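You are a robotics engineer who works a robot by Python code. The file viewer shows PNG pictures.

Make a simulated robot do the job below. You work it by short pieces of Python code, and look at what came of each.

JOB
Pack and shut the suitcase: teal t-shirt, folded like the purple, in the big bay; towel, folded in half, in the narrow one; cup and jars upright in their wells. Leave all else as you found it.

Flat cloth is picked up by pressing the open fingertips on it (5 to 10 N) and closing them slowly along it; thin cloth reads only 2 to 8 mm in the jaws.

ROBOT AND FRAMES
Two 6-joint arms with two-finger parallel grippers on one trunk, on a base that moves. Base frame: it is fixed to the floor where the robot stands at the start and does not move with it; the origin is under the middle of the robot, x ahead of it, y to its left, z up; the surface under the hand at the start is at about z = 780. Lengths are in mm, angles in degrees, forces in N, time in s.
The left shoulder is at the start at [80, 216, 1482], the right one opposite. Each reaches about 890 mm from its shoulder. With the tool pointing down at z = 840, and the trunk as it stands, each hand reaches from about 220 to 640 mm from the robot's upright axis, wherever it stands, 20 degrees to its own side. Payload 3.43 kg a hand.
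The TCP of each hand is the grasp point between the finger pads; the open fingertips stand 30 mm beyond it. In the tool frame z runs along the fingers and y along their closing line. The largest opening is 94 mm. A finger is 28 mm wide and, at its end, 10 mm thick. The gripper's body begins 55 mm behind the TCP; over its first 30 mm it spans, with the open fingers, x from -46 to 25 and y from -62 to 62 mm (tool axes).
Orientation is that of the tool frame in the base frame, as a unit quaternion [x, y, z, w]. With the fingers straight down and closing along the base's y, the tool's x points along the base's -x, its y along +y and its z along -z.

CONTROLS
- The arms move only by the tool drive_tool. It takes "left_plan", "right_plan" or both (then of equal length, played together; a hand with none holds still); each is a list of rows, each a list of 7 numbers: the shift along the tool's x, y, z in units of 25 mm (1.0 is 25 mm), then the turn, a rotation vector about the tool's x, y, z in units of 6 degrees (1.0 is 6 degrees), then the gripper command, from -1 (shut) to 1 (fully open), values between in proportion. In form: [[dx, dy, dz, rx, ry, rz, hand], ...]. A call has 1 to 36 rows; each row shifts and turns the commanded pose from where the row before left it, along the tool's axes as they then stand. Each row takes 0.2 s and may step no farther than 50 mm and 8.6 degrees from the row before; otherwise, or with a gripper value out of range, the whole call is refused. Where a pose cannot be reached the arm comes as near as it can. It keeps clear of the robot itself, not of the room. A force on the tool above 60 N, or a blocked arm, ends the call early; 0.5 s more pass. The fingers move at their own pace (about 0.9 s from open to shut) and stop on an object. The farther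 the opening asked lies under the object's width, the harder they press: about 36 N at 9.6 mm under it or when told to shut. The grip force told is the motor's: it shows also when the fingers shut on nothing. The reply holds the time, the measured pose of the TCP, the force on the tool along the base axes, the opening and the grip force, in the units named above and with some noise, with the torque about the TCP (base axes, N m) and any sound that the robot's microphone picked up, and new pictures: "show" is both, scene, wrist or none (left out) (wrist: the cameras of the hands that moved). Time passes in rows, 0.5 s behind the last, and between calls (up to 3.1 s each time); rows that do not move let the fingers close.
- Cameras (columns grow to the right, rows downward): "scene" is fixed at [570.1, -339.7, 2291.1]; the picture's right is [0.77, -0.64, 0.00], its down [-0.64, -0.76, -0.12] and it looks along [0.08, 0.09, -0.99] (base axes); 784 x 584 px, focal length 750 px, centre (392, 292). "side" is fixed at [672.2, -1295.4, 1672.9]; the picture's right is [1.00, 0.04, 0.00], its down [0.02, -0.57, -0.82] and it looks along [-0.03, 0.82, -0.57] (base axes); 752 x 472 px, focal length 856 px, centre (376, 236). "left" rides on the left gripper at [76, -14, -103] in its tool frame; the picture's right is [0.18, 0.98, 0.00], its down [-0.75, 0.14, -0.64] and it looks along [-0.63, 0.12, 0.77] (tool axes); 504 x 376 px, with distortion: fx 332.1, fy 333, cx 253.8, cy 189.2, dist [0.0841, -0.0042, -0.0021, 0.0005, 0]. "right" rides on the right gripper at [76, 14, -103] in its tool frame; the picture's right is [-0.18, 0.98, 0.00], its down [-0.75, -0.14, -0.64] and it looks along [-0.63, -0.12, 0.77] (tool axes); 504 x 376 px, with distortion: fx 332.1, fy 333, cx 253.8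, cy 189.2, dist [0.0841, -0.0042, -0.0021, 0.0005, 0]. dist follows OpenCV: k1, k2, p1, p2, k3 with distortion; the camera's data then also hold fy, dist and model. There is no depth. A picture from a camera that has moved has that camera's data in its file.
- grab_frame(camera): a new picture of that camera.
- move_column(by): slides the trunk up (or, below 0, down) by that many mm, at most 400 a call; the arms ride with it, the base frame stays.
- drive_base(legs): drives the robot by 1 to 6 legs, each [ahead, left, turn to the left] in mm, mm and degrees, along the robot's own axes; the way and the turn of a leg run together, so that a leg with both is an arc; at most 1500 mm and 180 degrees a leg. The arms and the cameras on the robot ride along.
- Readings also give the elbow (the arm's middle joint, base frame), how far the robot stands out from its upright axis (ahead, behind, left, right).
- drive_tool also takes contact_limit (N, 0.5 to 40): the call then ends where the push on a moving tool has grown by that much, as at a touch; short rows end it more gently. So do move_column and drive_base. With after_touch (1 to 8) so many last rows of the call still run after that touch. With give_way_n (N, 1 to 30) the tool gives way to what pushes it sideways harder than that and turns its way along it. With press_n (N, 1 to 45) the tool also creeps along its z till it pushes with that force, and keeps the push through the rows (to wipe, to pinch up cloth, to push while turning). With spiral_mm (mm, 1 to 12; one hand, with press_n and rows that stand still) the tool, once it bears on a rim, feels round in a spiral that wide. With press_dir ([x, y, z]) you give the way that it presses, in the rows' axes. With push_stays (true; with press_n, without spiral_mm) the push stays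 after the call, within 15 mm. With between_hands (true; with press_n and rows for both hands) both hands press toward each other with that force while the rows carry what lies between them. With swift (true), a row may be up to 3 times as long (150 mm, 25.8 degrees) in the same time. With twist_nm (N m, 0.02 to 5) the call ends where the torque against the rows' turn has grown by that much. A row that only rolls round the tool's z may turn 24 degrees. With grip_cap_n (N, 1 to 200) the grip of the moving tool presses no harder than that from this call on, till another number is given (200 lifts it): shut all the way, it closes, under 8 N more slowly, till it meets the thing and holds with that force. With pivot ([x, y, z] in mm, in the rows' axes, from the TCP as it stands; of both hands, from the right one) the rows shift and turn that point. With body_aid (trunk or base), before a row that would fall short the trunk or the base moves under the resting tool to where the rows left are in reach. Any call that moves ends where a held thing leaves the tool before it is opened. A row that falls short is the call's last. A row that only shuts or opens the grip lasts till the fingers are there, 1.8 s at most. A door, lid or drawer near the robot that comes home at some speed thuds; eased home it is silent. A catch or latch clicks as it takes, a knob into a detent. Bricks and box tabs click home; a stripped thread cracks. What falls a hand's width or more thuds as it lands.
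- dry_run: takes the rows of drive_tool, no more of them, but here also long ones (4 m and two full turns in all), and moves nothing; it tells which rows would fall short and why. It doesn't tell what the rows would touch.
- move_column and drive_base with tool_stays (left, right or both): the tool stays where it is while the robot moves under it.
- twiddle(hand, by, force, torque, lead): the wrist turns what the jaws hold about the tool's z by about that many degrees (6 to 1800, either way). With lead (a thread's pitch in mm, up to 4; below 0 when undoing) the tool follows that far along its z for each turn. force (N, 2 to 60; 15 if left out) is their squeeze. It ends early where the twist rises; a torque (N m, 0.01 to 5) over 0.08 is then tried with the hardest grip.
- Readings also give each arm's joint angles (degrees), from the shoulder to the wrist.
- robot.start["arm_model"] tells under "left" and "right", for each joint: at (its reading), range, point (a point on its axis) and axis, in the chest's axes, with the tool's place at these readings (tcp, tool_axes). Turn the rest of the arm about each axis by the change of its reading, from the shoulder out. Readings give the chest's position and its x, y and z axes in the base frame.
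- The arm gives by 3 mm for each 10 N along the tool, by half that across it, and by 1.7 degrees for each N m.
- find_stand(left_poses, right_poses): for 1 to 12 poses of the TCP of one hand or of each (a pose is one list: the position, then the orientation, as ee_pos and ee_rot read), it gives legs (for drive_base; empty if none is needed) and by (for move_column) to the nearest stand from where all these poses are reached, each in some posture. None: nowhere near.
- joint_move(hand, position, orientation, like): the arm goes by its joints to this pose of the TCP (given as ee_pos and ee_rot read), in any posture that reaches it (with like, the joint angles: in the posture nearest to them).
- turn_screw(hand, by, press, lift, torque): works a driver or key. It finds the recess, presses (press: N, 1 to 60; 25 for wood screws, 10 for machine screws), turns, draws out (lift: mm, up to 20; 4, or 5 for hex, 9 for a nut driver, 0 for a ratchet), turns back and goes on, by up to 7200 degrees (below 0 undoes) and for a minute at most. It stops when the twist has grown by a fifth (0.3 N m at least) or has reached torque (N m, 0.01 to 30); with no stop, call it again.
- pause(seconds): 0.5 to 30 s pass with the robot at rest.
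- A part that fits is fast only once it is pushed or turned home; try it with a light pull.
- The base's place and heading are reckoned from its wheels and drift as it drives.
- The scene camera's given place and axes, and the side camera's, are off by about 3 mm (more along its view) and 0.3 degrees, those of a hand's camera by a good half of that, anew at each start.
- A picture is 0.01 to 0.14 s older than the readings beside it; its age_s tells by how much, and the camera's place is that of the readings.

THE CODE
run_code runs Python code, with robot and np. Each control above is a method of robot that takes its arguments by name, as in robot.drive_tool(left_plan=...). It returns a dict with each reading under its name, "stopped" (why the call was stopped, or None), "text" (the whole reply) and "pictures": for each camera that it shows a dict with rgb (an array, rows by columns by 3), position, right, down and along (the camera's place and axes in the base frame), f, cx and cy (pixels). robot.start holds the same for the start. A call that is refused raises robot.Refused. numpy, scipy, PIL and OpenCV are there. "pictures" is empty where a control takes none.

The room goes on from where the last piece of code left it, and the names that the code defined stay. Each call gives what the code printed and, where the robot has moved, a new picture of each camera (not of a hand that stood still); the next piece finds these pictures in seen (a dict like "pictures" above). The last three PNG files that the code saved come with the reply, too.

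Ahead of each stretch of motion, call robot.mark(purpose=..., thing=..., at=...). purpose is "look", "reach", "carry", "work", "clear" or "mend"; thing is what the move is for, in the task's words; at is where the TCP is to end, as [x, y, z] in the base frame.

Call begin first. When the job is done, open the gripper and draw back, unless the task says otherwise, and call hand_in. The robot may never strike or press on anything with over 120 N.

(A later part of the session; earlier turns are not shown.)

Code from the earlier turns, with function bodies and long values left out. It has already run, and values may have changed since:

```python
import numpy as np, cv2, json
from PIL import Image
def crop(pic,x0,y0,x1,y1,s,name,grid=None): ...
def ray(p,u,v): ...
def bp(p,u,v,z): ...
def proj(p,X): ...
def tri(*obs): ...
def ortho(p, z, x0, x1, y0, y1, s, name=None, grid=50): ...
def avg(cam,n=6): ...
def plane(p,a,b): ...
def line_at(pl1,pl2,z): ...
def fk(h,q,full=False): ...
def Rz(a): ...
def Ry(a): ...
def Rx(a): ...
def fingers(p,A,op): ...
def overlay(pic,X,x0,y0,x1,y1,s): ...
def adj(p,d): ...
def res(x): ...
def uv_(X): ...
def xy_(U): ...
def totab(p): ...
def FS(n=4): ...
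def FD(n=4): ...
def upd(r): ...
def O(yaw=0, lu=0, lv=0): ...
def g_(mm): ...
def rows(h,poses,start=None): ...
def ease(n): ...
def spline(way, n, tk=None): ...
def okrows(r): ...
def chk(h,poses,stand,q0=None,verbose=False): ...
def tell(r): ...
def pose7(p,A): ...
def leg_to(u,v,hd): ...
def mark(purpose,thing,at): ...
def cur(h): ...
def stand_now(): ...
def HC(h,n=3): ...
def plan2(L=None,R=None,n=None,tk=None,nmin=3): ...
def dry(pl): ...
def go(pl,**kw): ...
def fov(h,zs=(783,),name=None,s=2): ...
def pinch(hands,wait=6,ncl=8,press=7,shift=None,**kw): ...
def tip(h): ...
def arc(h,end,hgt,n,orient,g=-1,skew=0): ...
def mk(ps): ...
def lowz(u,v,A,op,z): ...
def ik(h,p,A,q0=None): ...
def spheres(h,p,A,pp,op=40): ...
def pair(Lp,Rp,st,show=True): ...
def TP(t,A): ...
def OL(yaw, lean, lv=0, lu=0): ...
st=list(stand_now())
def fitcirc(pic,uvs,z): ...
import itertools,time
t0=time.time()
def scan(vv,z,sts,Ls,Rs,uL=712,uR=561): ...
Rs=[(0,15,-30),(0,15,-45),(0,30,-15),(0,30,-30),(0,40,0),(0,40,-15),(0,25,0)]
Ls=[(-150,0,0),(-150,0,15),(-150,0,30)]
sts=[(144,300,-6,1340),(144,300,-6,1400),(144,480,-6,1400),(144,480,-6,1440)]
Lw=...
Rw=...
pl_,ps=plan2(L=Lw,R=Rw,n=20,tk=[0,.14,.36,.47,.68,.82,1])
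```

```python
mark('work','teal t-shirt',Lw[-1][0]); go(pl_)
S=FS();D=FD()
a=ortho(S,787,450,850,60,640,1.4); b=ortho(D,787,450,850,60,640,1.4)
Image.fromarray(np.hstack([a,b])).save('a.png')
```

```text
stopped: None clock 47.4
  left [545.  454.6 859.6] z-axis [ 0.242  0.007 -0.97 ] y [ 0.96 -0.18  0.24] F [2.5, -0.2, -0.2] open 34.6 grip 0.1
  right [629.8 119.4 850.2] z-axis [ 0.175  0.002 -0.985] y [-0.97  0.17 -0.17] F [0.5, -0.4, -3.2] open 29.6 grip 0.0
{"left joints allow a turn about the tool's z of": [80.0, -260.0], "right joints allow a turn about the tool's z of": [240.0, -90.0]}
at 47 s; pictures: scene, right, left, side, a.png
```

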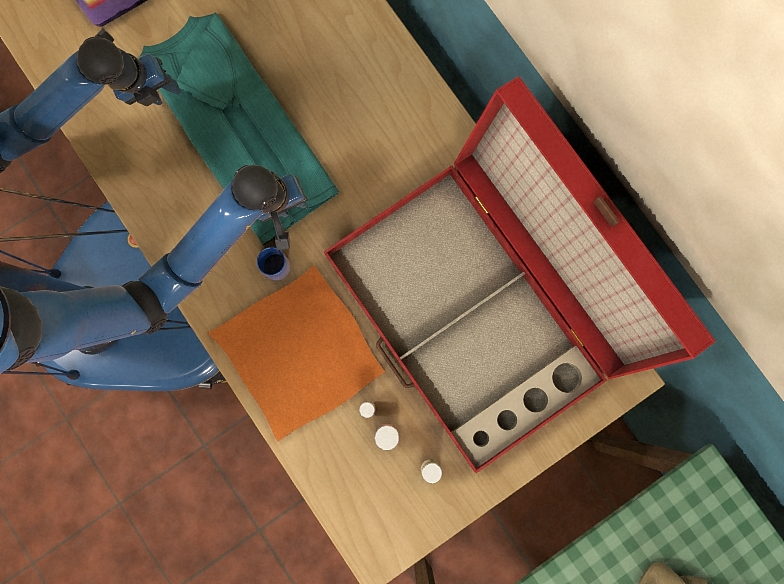

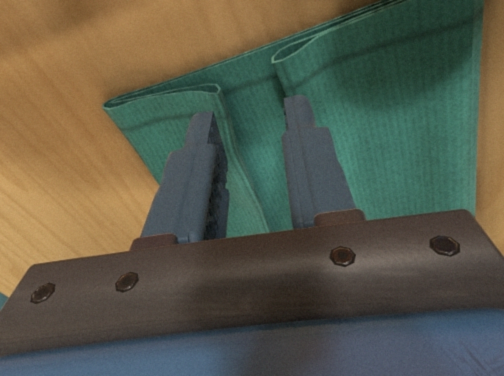

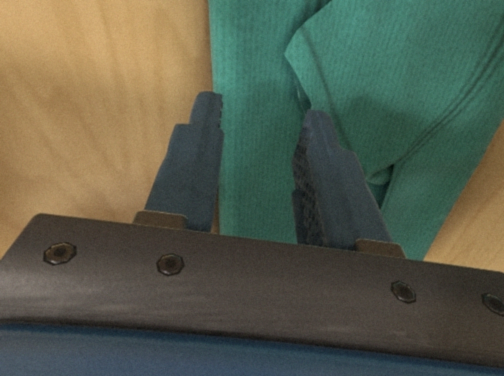

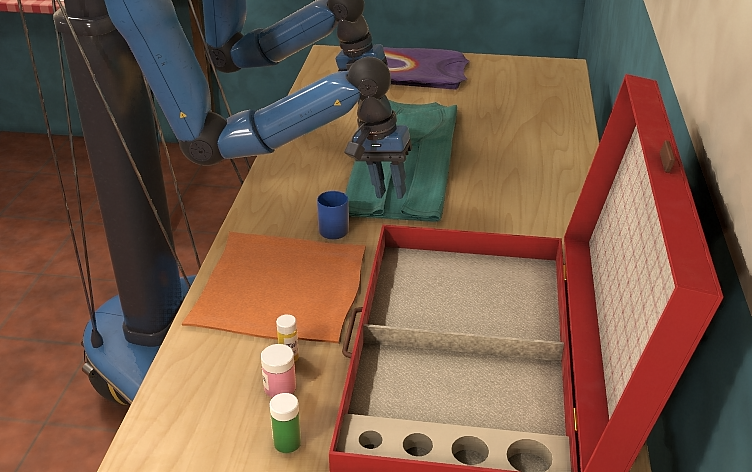

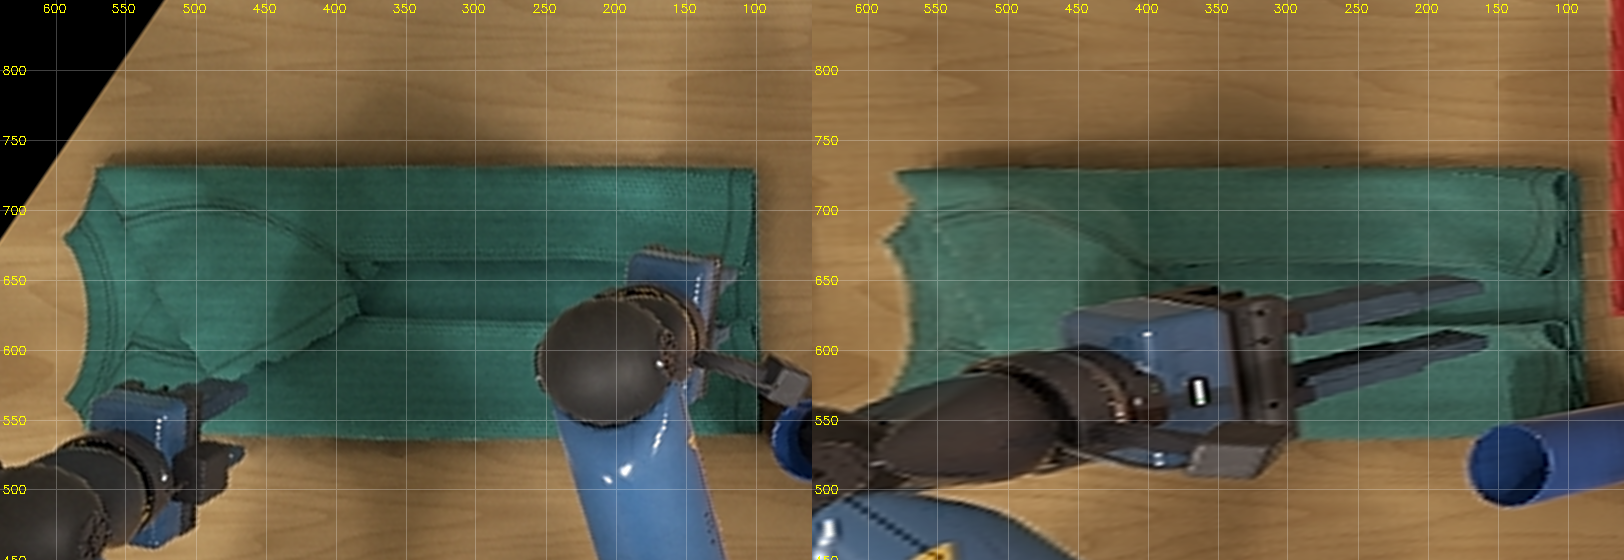

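```python
Lw=[(np.array([650,290,875.]),O(-135,12),g_(38)),(np.array([705,150,850.]),O(-165,3),g_(38)),(*TP((710,129,800),O(-170)),g_(38))]
Rw=[(np.array([585,124,856.]),O(35,13),g_(38)),(np.array([560,126,848.]),O(3,10),g_(38)),(*TP((563,126,800),O(0,7)),g_(38))]
pl_,ps=plan2(L=Lw,R=Rw,tk=[0,.45,.85,1])
o=pair(ps['left'],ps['right'],stand_now(),False); print([x[:3] for x in o])
r=dry(pl_)
if 'every row' in r['text'] and min(x[2] for x in o)>10:
    mark('reach','teal t-shirt',(710,129,814)); go(pl_)
    La,a=fov('left',(786,));Ra,b=fov('right',(786,))
    Image.fromarray(np.vstack([a[:480],b[:480]])).save('a.png')
```

```text
[(0, 0, 225), (0, 0, 206), (0, 0, 182), (0, 0, 157), (0, 0, 130), (0, 0, 104), (0, 0, 80), (0, 0, 61), (0, 0, 46), (0, 0, 43), (0, 0, 45), (0, 0, 39), (0, 0, 35), (0, 0, 30), (0, 0, 26), (0, 0, 24)]
16 rows; dry: every row is in reach
stopped: None clock 51.1
  left [710.9 129.4 830.4] z-axis [ 0.001 -0.004 -1.   ] y [ 0.17 -0.98  0.  ] F [1.1, -0.2, -0.2] open 37.6 grip 0.1
  right [559.9 125.7 829.1] z-axis [ 0.126 -0.002 -0.992] y [-0.  1. -0.] F [1.6, -0.2, -0.3] open 37.6 grip 0.1
{"left joints allow a turn about the tool's z of": [40.0, -300.0], "right joints allow a turn about the tool's z of": [160.0, -180.0]}
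at 51 s; pictures: scene, right, left, side, a.png
```

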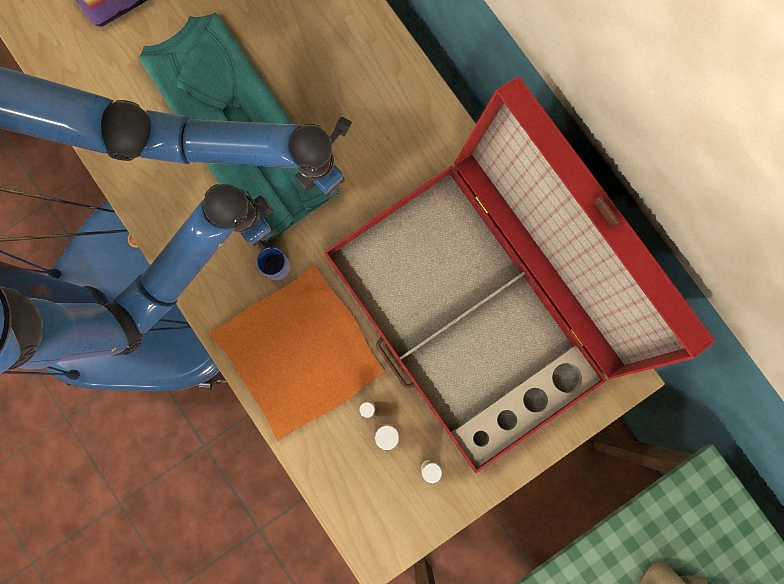

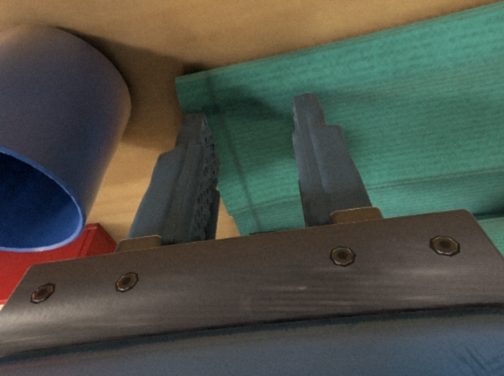

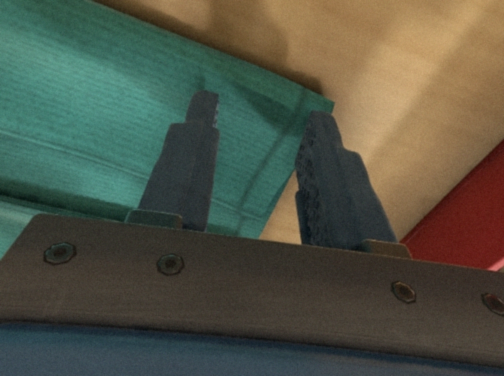

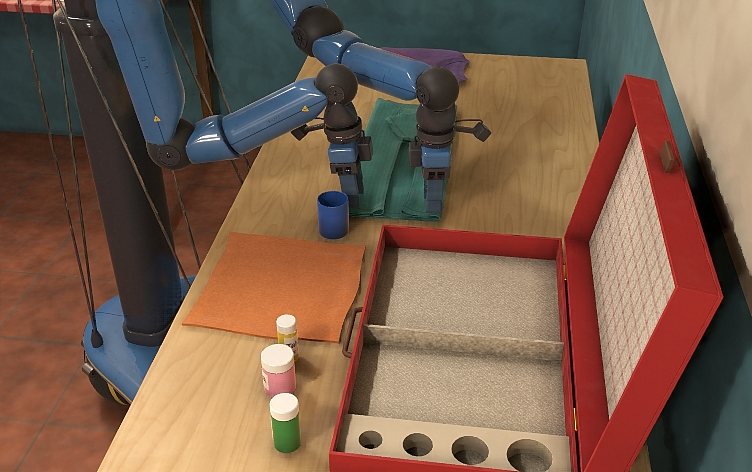

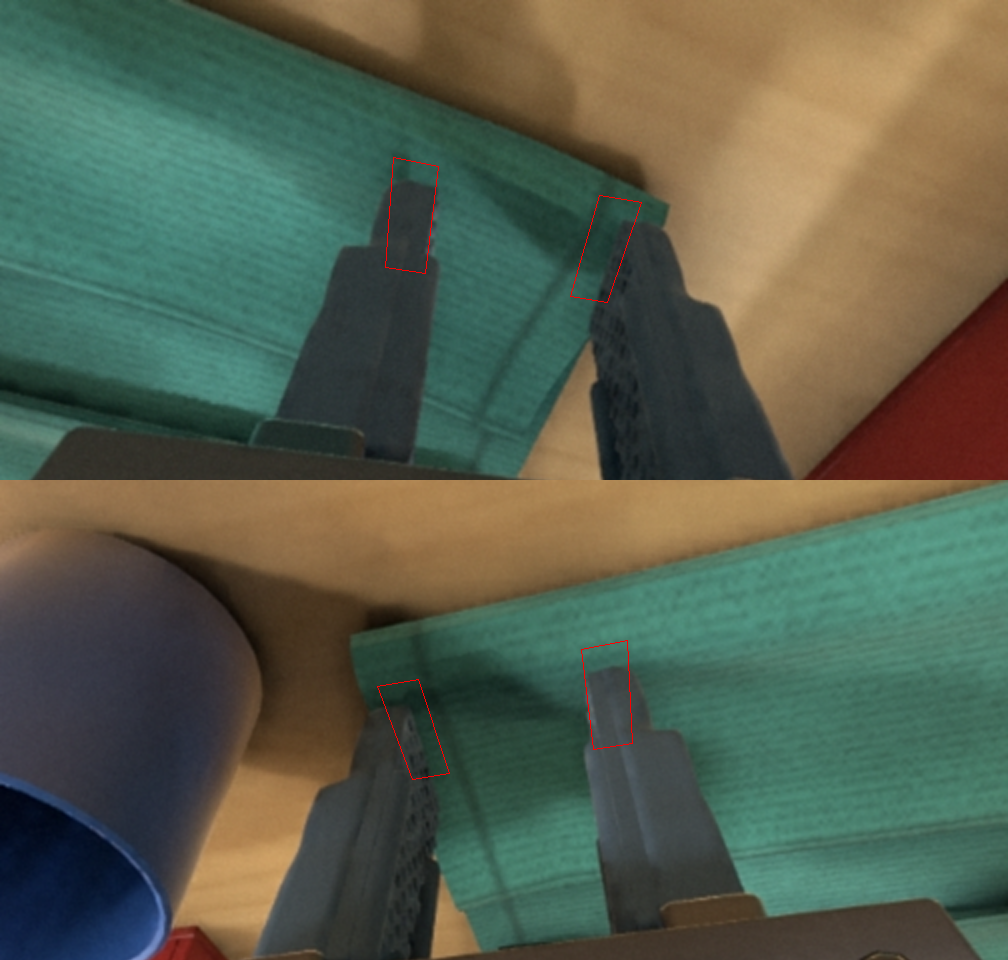

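```python
go(plan2(L=[(*TP((711,127,787),O(-170)),g_(38))],R=[(*TP((560,126,788.5),O(0,7)),g_(38))],n=3)[0])
mark('work','teal t-shirt',(711,142,814))
r=pinch(['left','right'],wait=6,ncl=10,press=8,shift={'left':(-2.5,15,0),'right':(0,15,0)})
La=HC('left');Ra=HC('right')
a=cv2.resize(La['rgb'][20:200,150:380],None,fx=3,fy=3,interpolation=cv2.INTER_CUBIC);b=cv2.resize(Ra['rgb'][20:200,130:360],None,fx=3,fy=3,interpolation=cv2.INTER_CUBIC)
Image.fromarray(np.hstack([a,b])).save('a.png')
```

```text
stopped: None clock 52.1
  left [710.5 126.7 817.7] z-axis [ 0.001 -0.004 -1.   ] y [ 0.17 -0.98  0.  ] F [2.2, -0.4, -1.1] open 37.6 grip 0.1
  right [556.2 126.3 818.8] z-axis [ 0.118  0.003 -0.993] y [0. 1. 0.] F [1.2, 0.3, 0.9] open 37.6 grip 0.0
{"left joints allow a turn about the tool's z of": [40.0, -300.0], "right joints allow a turn about the tool's z of": [160.0, -180.0]}
stopped: None clock 56.1
  left [708.6 139.7 814.9] z-axis [-0.001 -0.008 -1.   ] y [ 0.17 -0.98  0.01] F [1.9, -3.6, 7.8] open 6.8 grip 17.7
  right [556.3 140.5 815.6] z-axis [ 0.122 -0.002 -0.993] y [ 0.  1. -0.] F [0.1, -4.0, 7.7] open 7.2 grip 15.1
{'left_mean force': [2.18, -3.14, 8.57], 'right_mean force': [0.39, -4.13, 7.26], "left joints allow a turn about the tool's z of": [40.0, -300.0], "right joints allow a turn about the tool's z of": [160.0, -180.0]}
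at 56 s; pictures: scene, right, left, side, a.png
```

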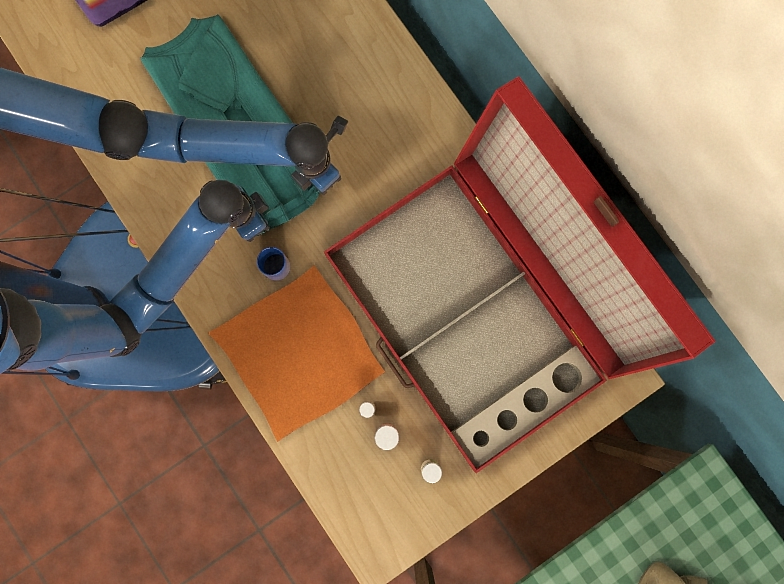

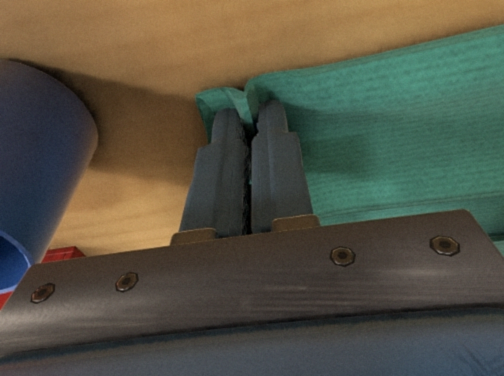

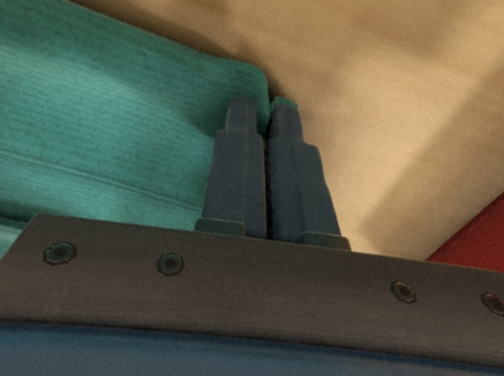

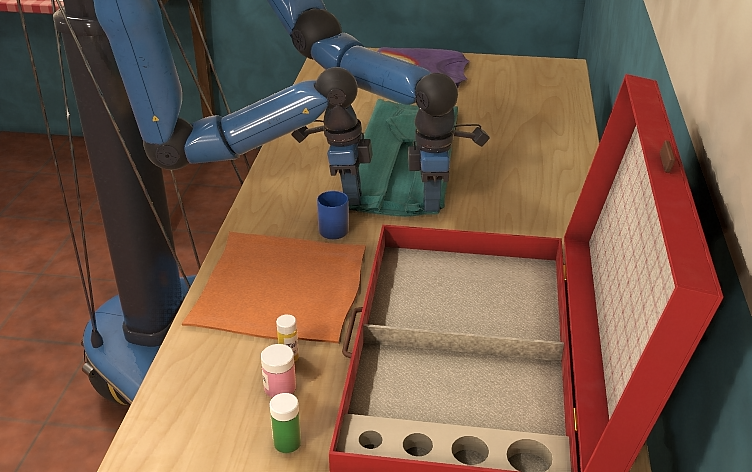

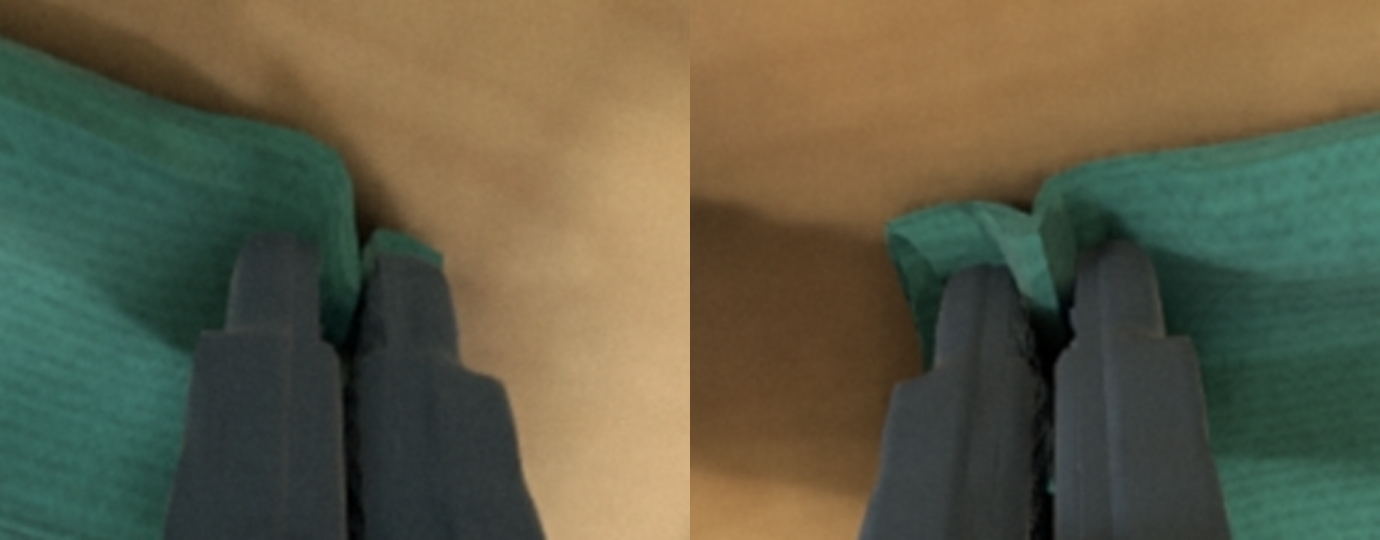

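```python
uL,uR=709,560
Lw=[(*TP((uL,170,812),O(-170,3,2)),-1),(*TP((uL,235,868),O(-168,9,8)),-1)]
Rw=[(*TP((uR,170,812),O(0,15,-2)),-1),(*TP((uR,235,868),O(0,28,-12)),-1)]
pl_,ps=plan2(L=Lw,R=Rw,n=8,tk=[0,.33,1])
o=pair(ps['left'],ps['right'],stand_now(),False); print([x[:3] for x in o])
st=list(stand_now()); st[3]=1405
Lc=[(*TP((uL,338,950),O(-163,12,16)),-1),(*TP((uL,440,895),O(-157,6,23)),-1),(*TP((uL,526,808),O(-152,2,25)),-1)]
Rc=[(*TP((uR,338,950),O(0,24,-32)),-1),(*TP((uR,440,895),O(0,22,-36)),-1),(*TP((uR,526,808),O(0,18,-33)),-1)]
a=spline([Lw[-1]]+Lc,14,[0,.36,.68,1]);b=spline([Rw[-1]]+Rc,14,[0,.36,.68,1])
o2=pair([Lw[-1]]+a,[Rw[-1]]+b,st)
r=dry(pl_)
if 'every row' in r['text'] and min(x[2] for x in o+o2)>10 and max(max(x[:2]) for x in o+o2)<2:
    mark('work','teal t-shirt',Lc[-1][0]); go(pl_)
    tell(robot.move_column(by=1405-stand_now()[3],tool_stays='both')); print(stand_now())
```

```text
[(0, 0, 25), (0, 0, 33), (0, 0, 32), (0, 0, 29), (0, 0, 29), (0, 0, 31), (0, 0, 33), (0, 0, 33)]
   err 0 0 clear 64 elbow 77 114 pitch -87 -71 roll -139 20
   err 0 0 clear 60 elbow 81 116 pitch -90 -73 roll -140 20
   err 0 0 clear 58 elbow 86 118 pitch -93 -76 roll -141 20
   err 0 0 clear 57 elbow 92 120 pitch -96 -79 roll -142 20
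   err 0 0 clear 56 elbow 96 120 pitch -99 -80 roll -144 21
   err 0 0 clear 57 elbow 100 119 pitch -100 -80 roll -146 21
   err 0 0 clear 58 elbow 101 117 pitch -101 -78 roll -148 23
   err 0 0 clear 56 elbow 99 112 pitch -101 -74 roll -150 25
   err 0 0 clear 55 elbow 95 106 pitch -100 -69 roll -153 27
   err 0 0 clear 53 elbow 90 99 pitch -99 -64 roll -157 28
   err 0 0 clear 51 elbow 85 93 pitch -98 -61 roll -159 31
   err 0 0 clear 49 elbow 80 86 pitch -96 -57 roll -162 33
   err 0 0 clear 50 elbow 75 80 pitch -95 -54 roll -164 34
   err 0 0 clear 53 elbow 70 74 pitch -93 -51 roll -166 35
   err 0 0 clear 57 elbow 67 70 pitch -91 -49 roll -168 36
8 rows; dry: every row is in reach
stopped: None clock 58.4
  left [703.9 240.7 893. ] z-axis [ 0.158 -0.129 -0.979] y [ 0.19 -0.97  0.16] F [-1.1, -2.0, -0.1] open 6.5 grip 16.0
  right [547.  229.3 889.8] z-axis [ 0.454  0.219 -0.864] y [-0.1   0.98  0.19] F [-0.9, -0.1, -3.4] open 6.8 grip 13.8
{"left joints allow a turn about the tool's z of": [30.0, -310.0], "right joints allow a turn about the tool's z of": [150.0, -190.0]}
stopped: None clock 60.7
  left [704.2 240.5 891.7] z-axis [ 0.154 -0.13  -0.979] y [ 0.19 -0.97  0.16] F [-0.8, -1.5, 0.2] open 6.5 grip 16.6
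  right [547.1 229.6 888.9] z-axis [ 0.452  0.217 -0.865] y [-0.1   0.98  0.19] F [1.3, -1.4, -1.5] open 6.8 grip 13.5
(143.74671474671712, 299.88224064260265, -5.995341527249618, 1402.7)
at 61 s; pictures: scene, right, left, side
```

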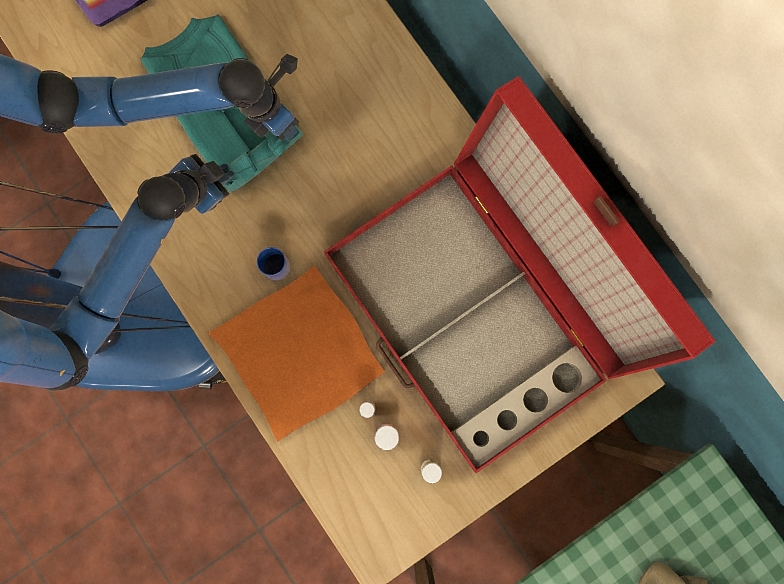

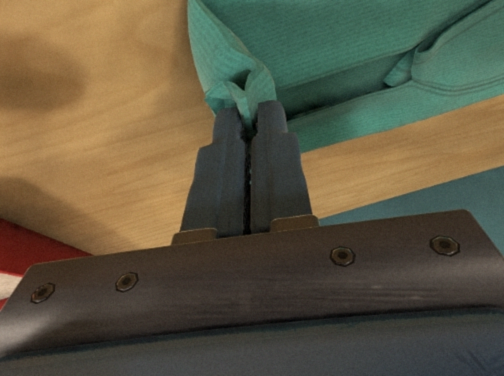

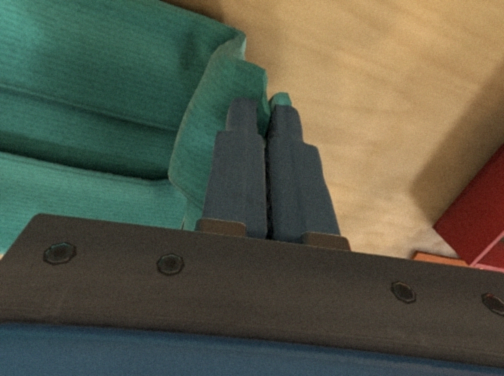

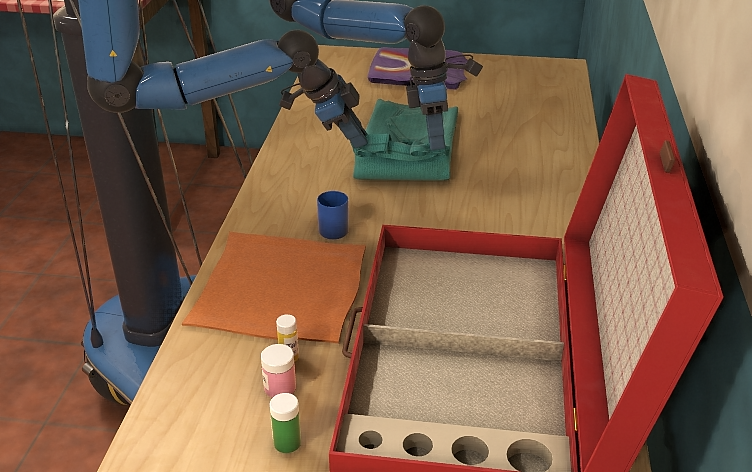

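```python
S=FS(); print(bp(S,146,47,784).round(),bp(S,194,18,784).round())
pl_,ps=plan2(L=Lc,R=Rc,n=16,tk=[0,.36,.68,1])
r=dry(pl_)
if 'every row' in r['text']:
    go(pl_)
    S=FS();D=FD()
    a=ortho(S,792,450,850,250,680,1.8); b=ortho(D,792,450,850,250,680,1.8)
    Image.fromarray(np.hstack([a,b])).save('a.png')
```

```text
[568. 589. 784.] [686. 587. 784.]
16 rows; dry: every row is in reach
stopped: None clock 64.7
  left [708. 539. 836.] z-axis [ 0.03  -0.425 -0.905] y [ 0.45 -0.8   0.39] F [0.4, -2.1, 0.7] open 6.1 grip 15.5
  right [553.3 509.1 831.8] z-axis [ 0.26   0.543 -0.798] y [-0.17  0.84  0.52] F [0.0, -2.6, -0.2] open 6.5 grip 11.8
{"left joints allow a turn about the tool's z of": [0.0, -340.0], "right joints allow a turn about the tool's z of": [130.0, -210.0]}
at 65 s; pictures: scene, right, left, side, a.png
```

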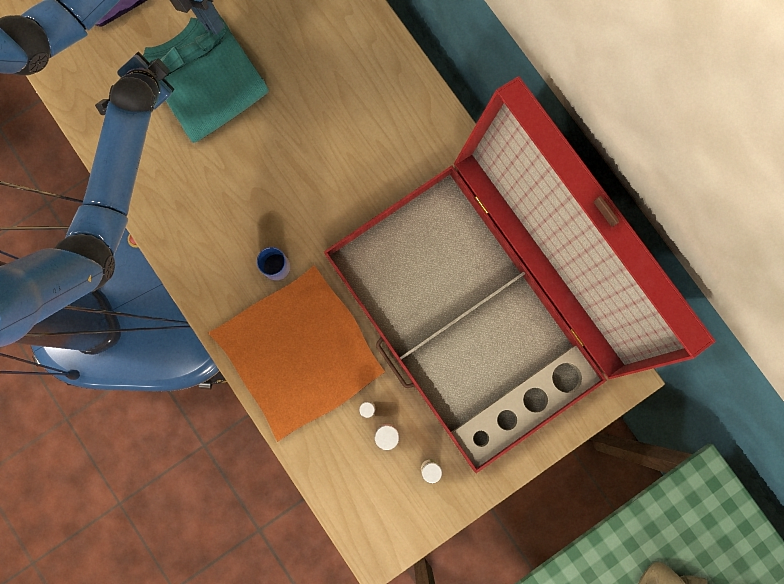

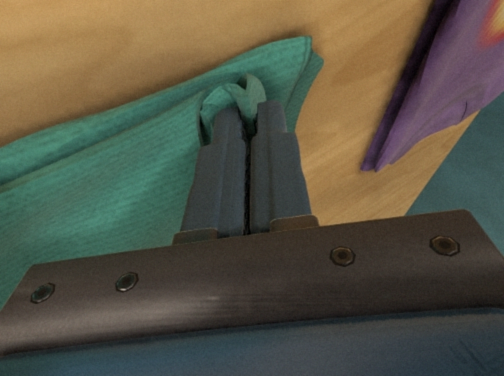

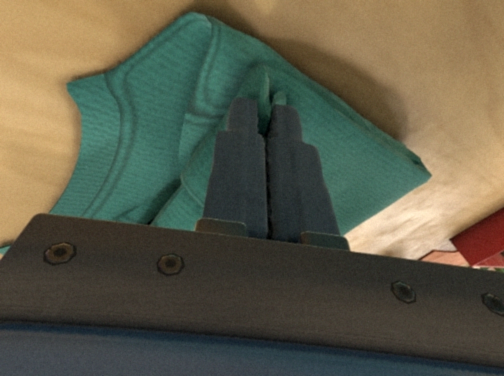

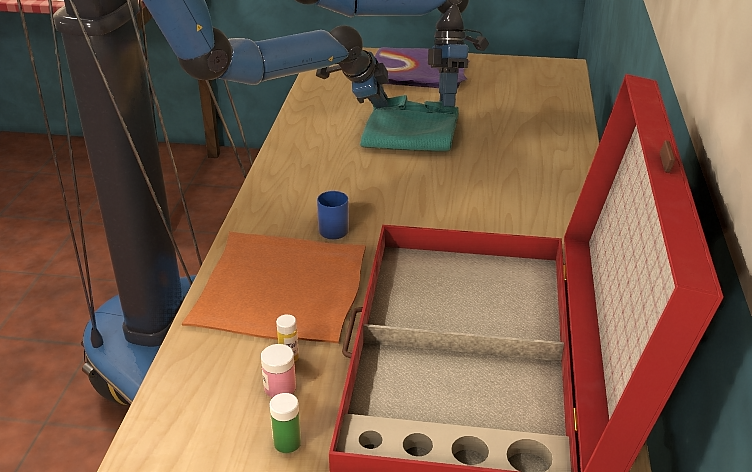

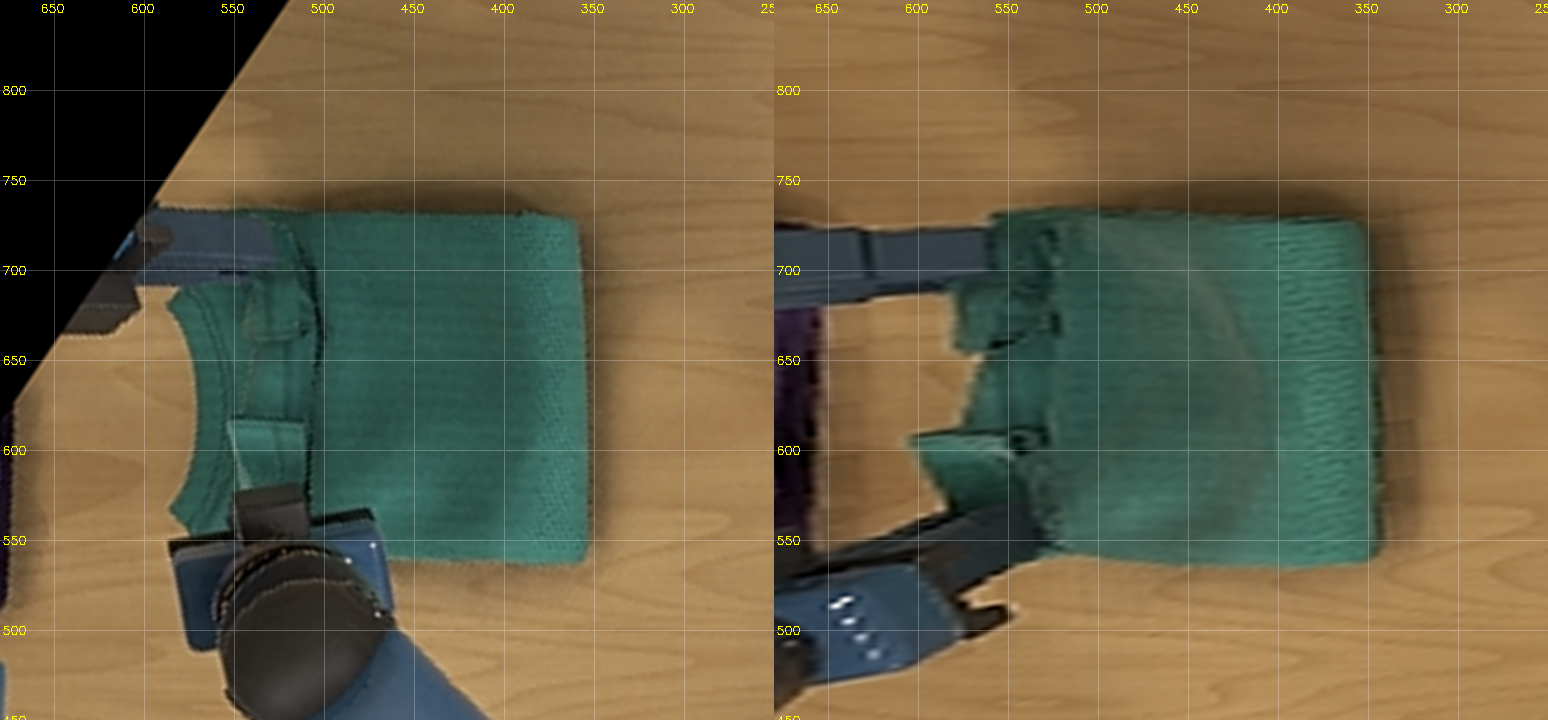

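```python
def rear(u,v,z,A,op,d=np.array([0,1.,0])):
    # TCP so that the inner bottom edge of the rear finger (against d) is at (u,v) and its lowest corner at z
    s=-np.sign(A[:,1]@d); e=A@np.array([0,s*op/2,30]); p=np.array([u,v,0.])-e
    F=fingers(p,A,op); F=F[:4] if s<0 else F[4:]; p[2]+=z-F[:,2].min(); return p
A1=O(-152,2,12);A2=O(-151,0,-2);A3=O(-149,0,-2)
B1=O(0,16,-36);B2=O(0,14,-40)
Lw=[(rear(712,513,812,A1,26),A1,g_(26)),(rear(712,497,804,A2,52),A2,g_(52)),(rear(712,508,799.5,A2,52),A2,g_(52)),(rear(712,548,798.5,A2,46),A2,g_(46)),(rear(712,578,799,A3,38),A3,g_(38)),(rear(712,592,835,O(-149,0,4),38),O(-149,0,4),g_(38))]
Rw=[(rear(564,512,803,B1,26),B1,g_(26)),(rear(564,496,800,B2,52),B2,g_(52)),(rear(564,508,796.5,B2,52),B2,g_(52)),(rear(564,548,795.5,B2,46),B2,g_(46)),(rear(564,578,796,B2,38),B2,g_(38)),(rear(564,592,832,B2,38),B2,g_(38))]
pl_,ps=plan2(L=Lw,R=Rw,n=20,tk=[0,.14,.33,.45,.66,.82,1])
print(okrows(pl_['left_plan']),okrows(pl_['right_plan']))
for h in ps: print(h,[(round(p[1]),round(fingers(p,A,(g+1)*47)[:,2].min())) for p,A,g in ps[h]])
o=pair(ps['left'],ps['right'],stand_now(),False); print([x[:3]+x[7:8] for x in o])
r=dry(pl_)
La=HC('left');Ra=HC('right')
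crop(Ra,120,10,360,190,4,'a.png');crop(La,60,0,440,230,3,'b.png')
```

```text
True True
left [(538, 803), (536, 803), (533, 804), (531, 805), (527, 805), (522, 805), (519, 806), (520, 802), (528, 800), (537, 799), (549, 799), (562, 799), (573, 799), (584, 799), (592, 799), (598, 802), (603, 810), (607, 818), (609, 826), (610, 832)]
right [(509, 800), (508, 801), (507, 803), (505, 803), (503, 803), (499, 802), (497, 801), (499, 799), (507, 797), (516, 796), (528, 796), (541, 796), (553, 796), (564, 796), (572, 796), (578, 799), (582, 807), (585, 816), (586, 825), (587, 832)]
[(0, 0, 53, -166), (0, 0, 49, -165), (0, 0, 44, -163), (0, 0, 40, -160), (0, 0, 36, -158), (0, 0, 31, -155), (0, 0, 27, -153), (0, 0, 25, -152), (0, 0, 25, -153), (0, 0, 24, -154), (0, 0, 23, -156), (0, 0, 23, -157), (0, 0, 23, -158), (0, 0, 23, -159), (0, 0, 24, -159), (0, 0, 23, -160), (0, 0, 19, -161), (0, 0, 14, -162), (0, 0, 9, -163), (0, 0, 5, -163)]
20 rows; dry: every row is in reach
at 65 s; pictures: scene, side, a.png, b.png
```

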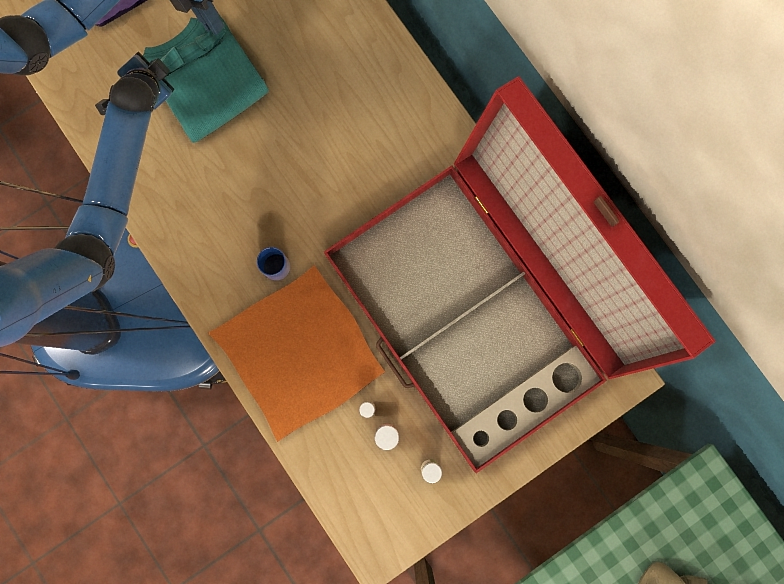

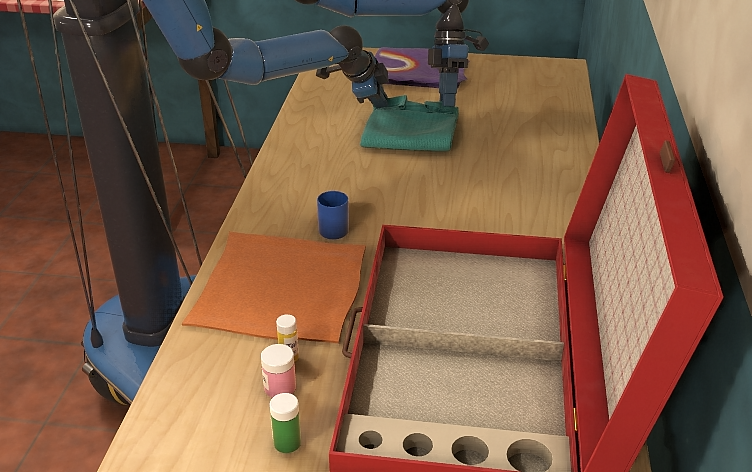

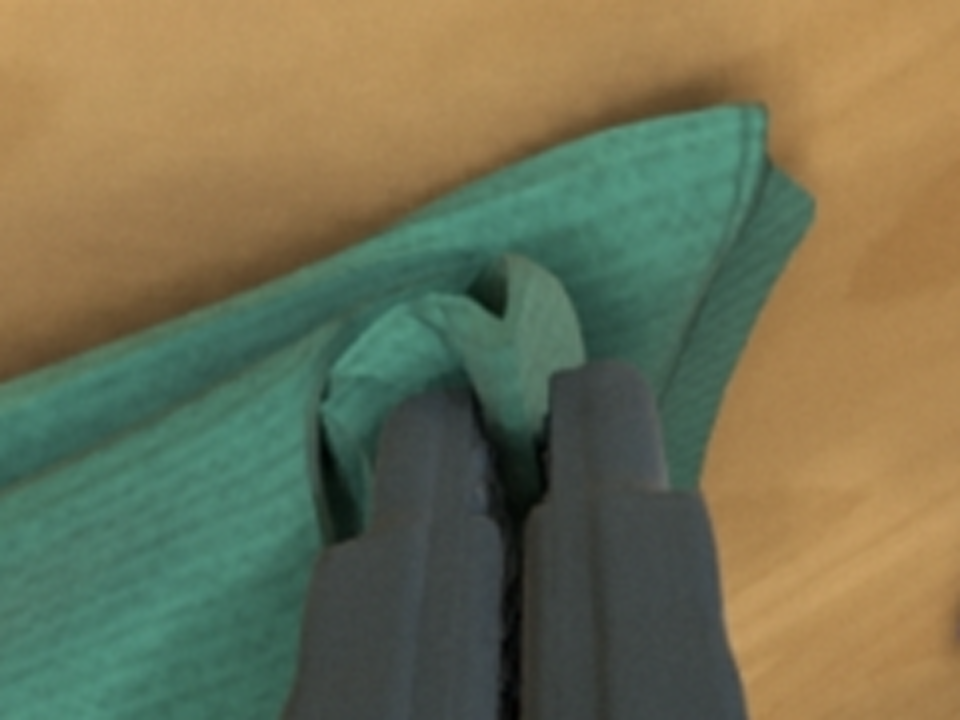

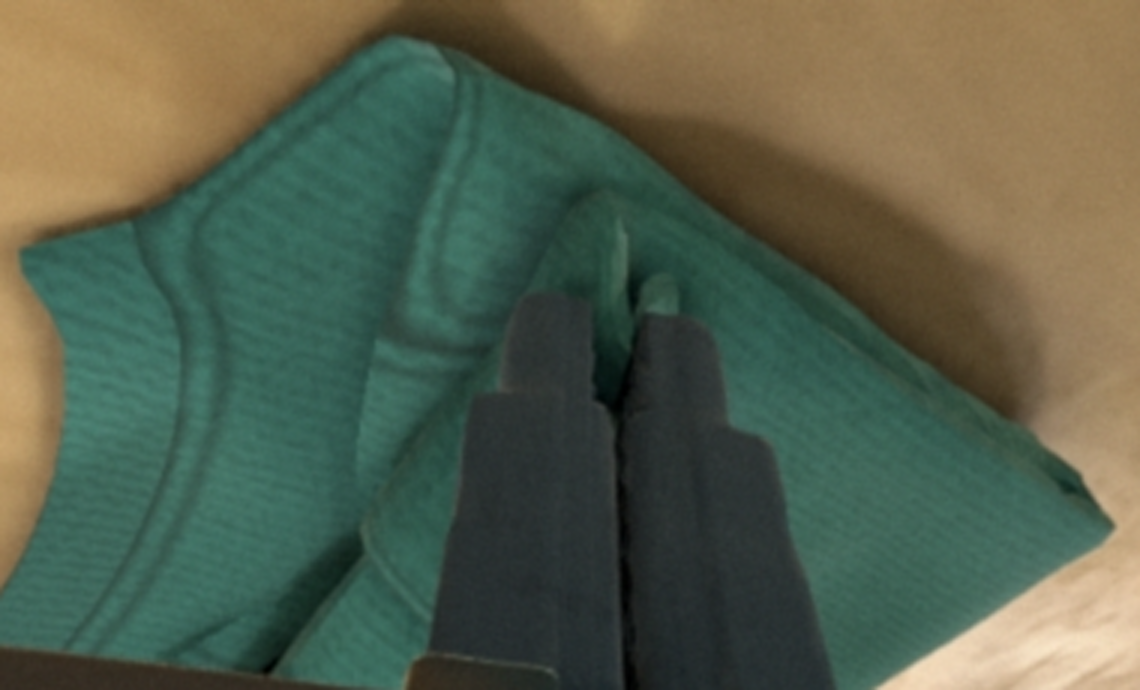

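```python
mark('work','teal t-shirt',(705,610,865))
pl_,ps=plan2(L=Lw[:2],R=Rw[:2],n=6,tk=[0,.42,1]); go(pl_)
La=HC('left');Ra=HC('right');S=FS()
crop(Ra,80,0,380,220,3,'a.png');crop(La,100,0,440,230,3,'b.png');crop(S,120,0,290,150,6,'c.png')
```

```text
stopped: None clock 67.0
  left [699.4 518.1 835. ] z-axis [ 0.006  0.033 -0.999] y [ 0.49 -0.87 -0.03] F [3.2, 0.7, 1.5] open 52.1 grip 0.0
  right [554.8 496.6 848.2] z-axis [ 0.189  0.64  -0.744] y [-0.16  0.77  0.62] F [0.0, -0.7, -2.0] open 51.7 grip 0.1
{"left joints allow a turn about the tool's z of": [20.0, -320.0], "right joints allow a turn about the tool's z of": [50.0, -200.0]}
at 67 s; pictures: scene, right, left, side, a.png, b.png, c.png
```

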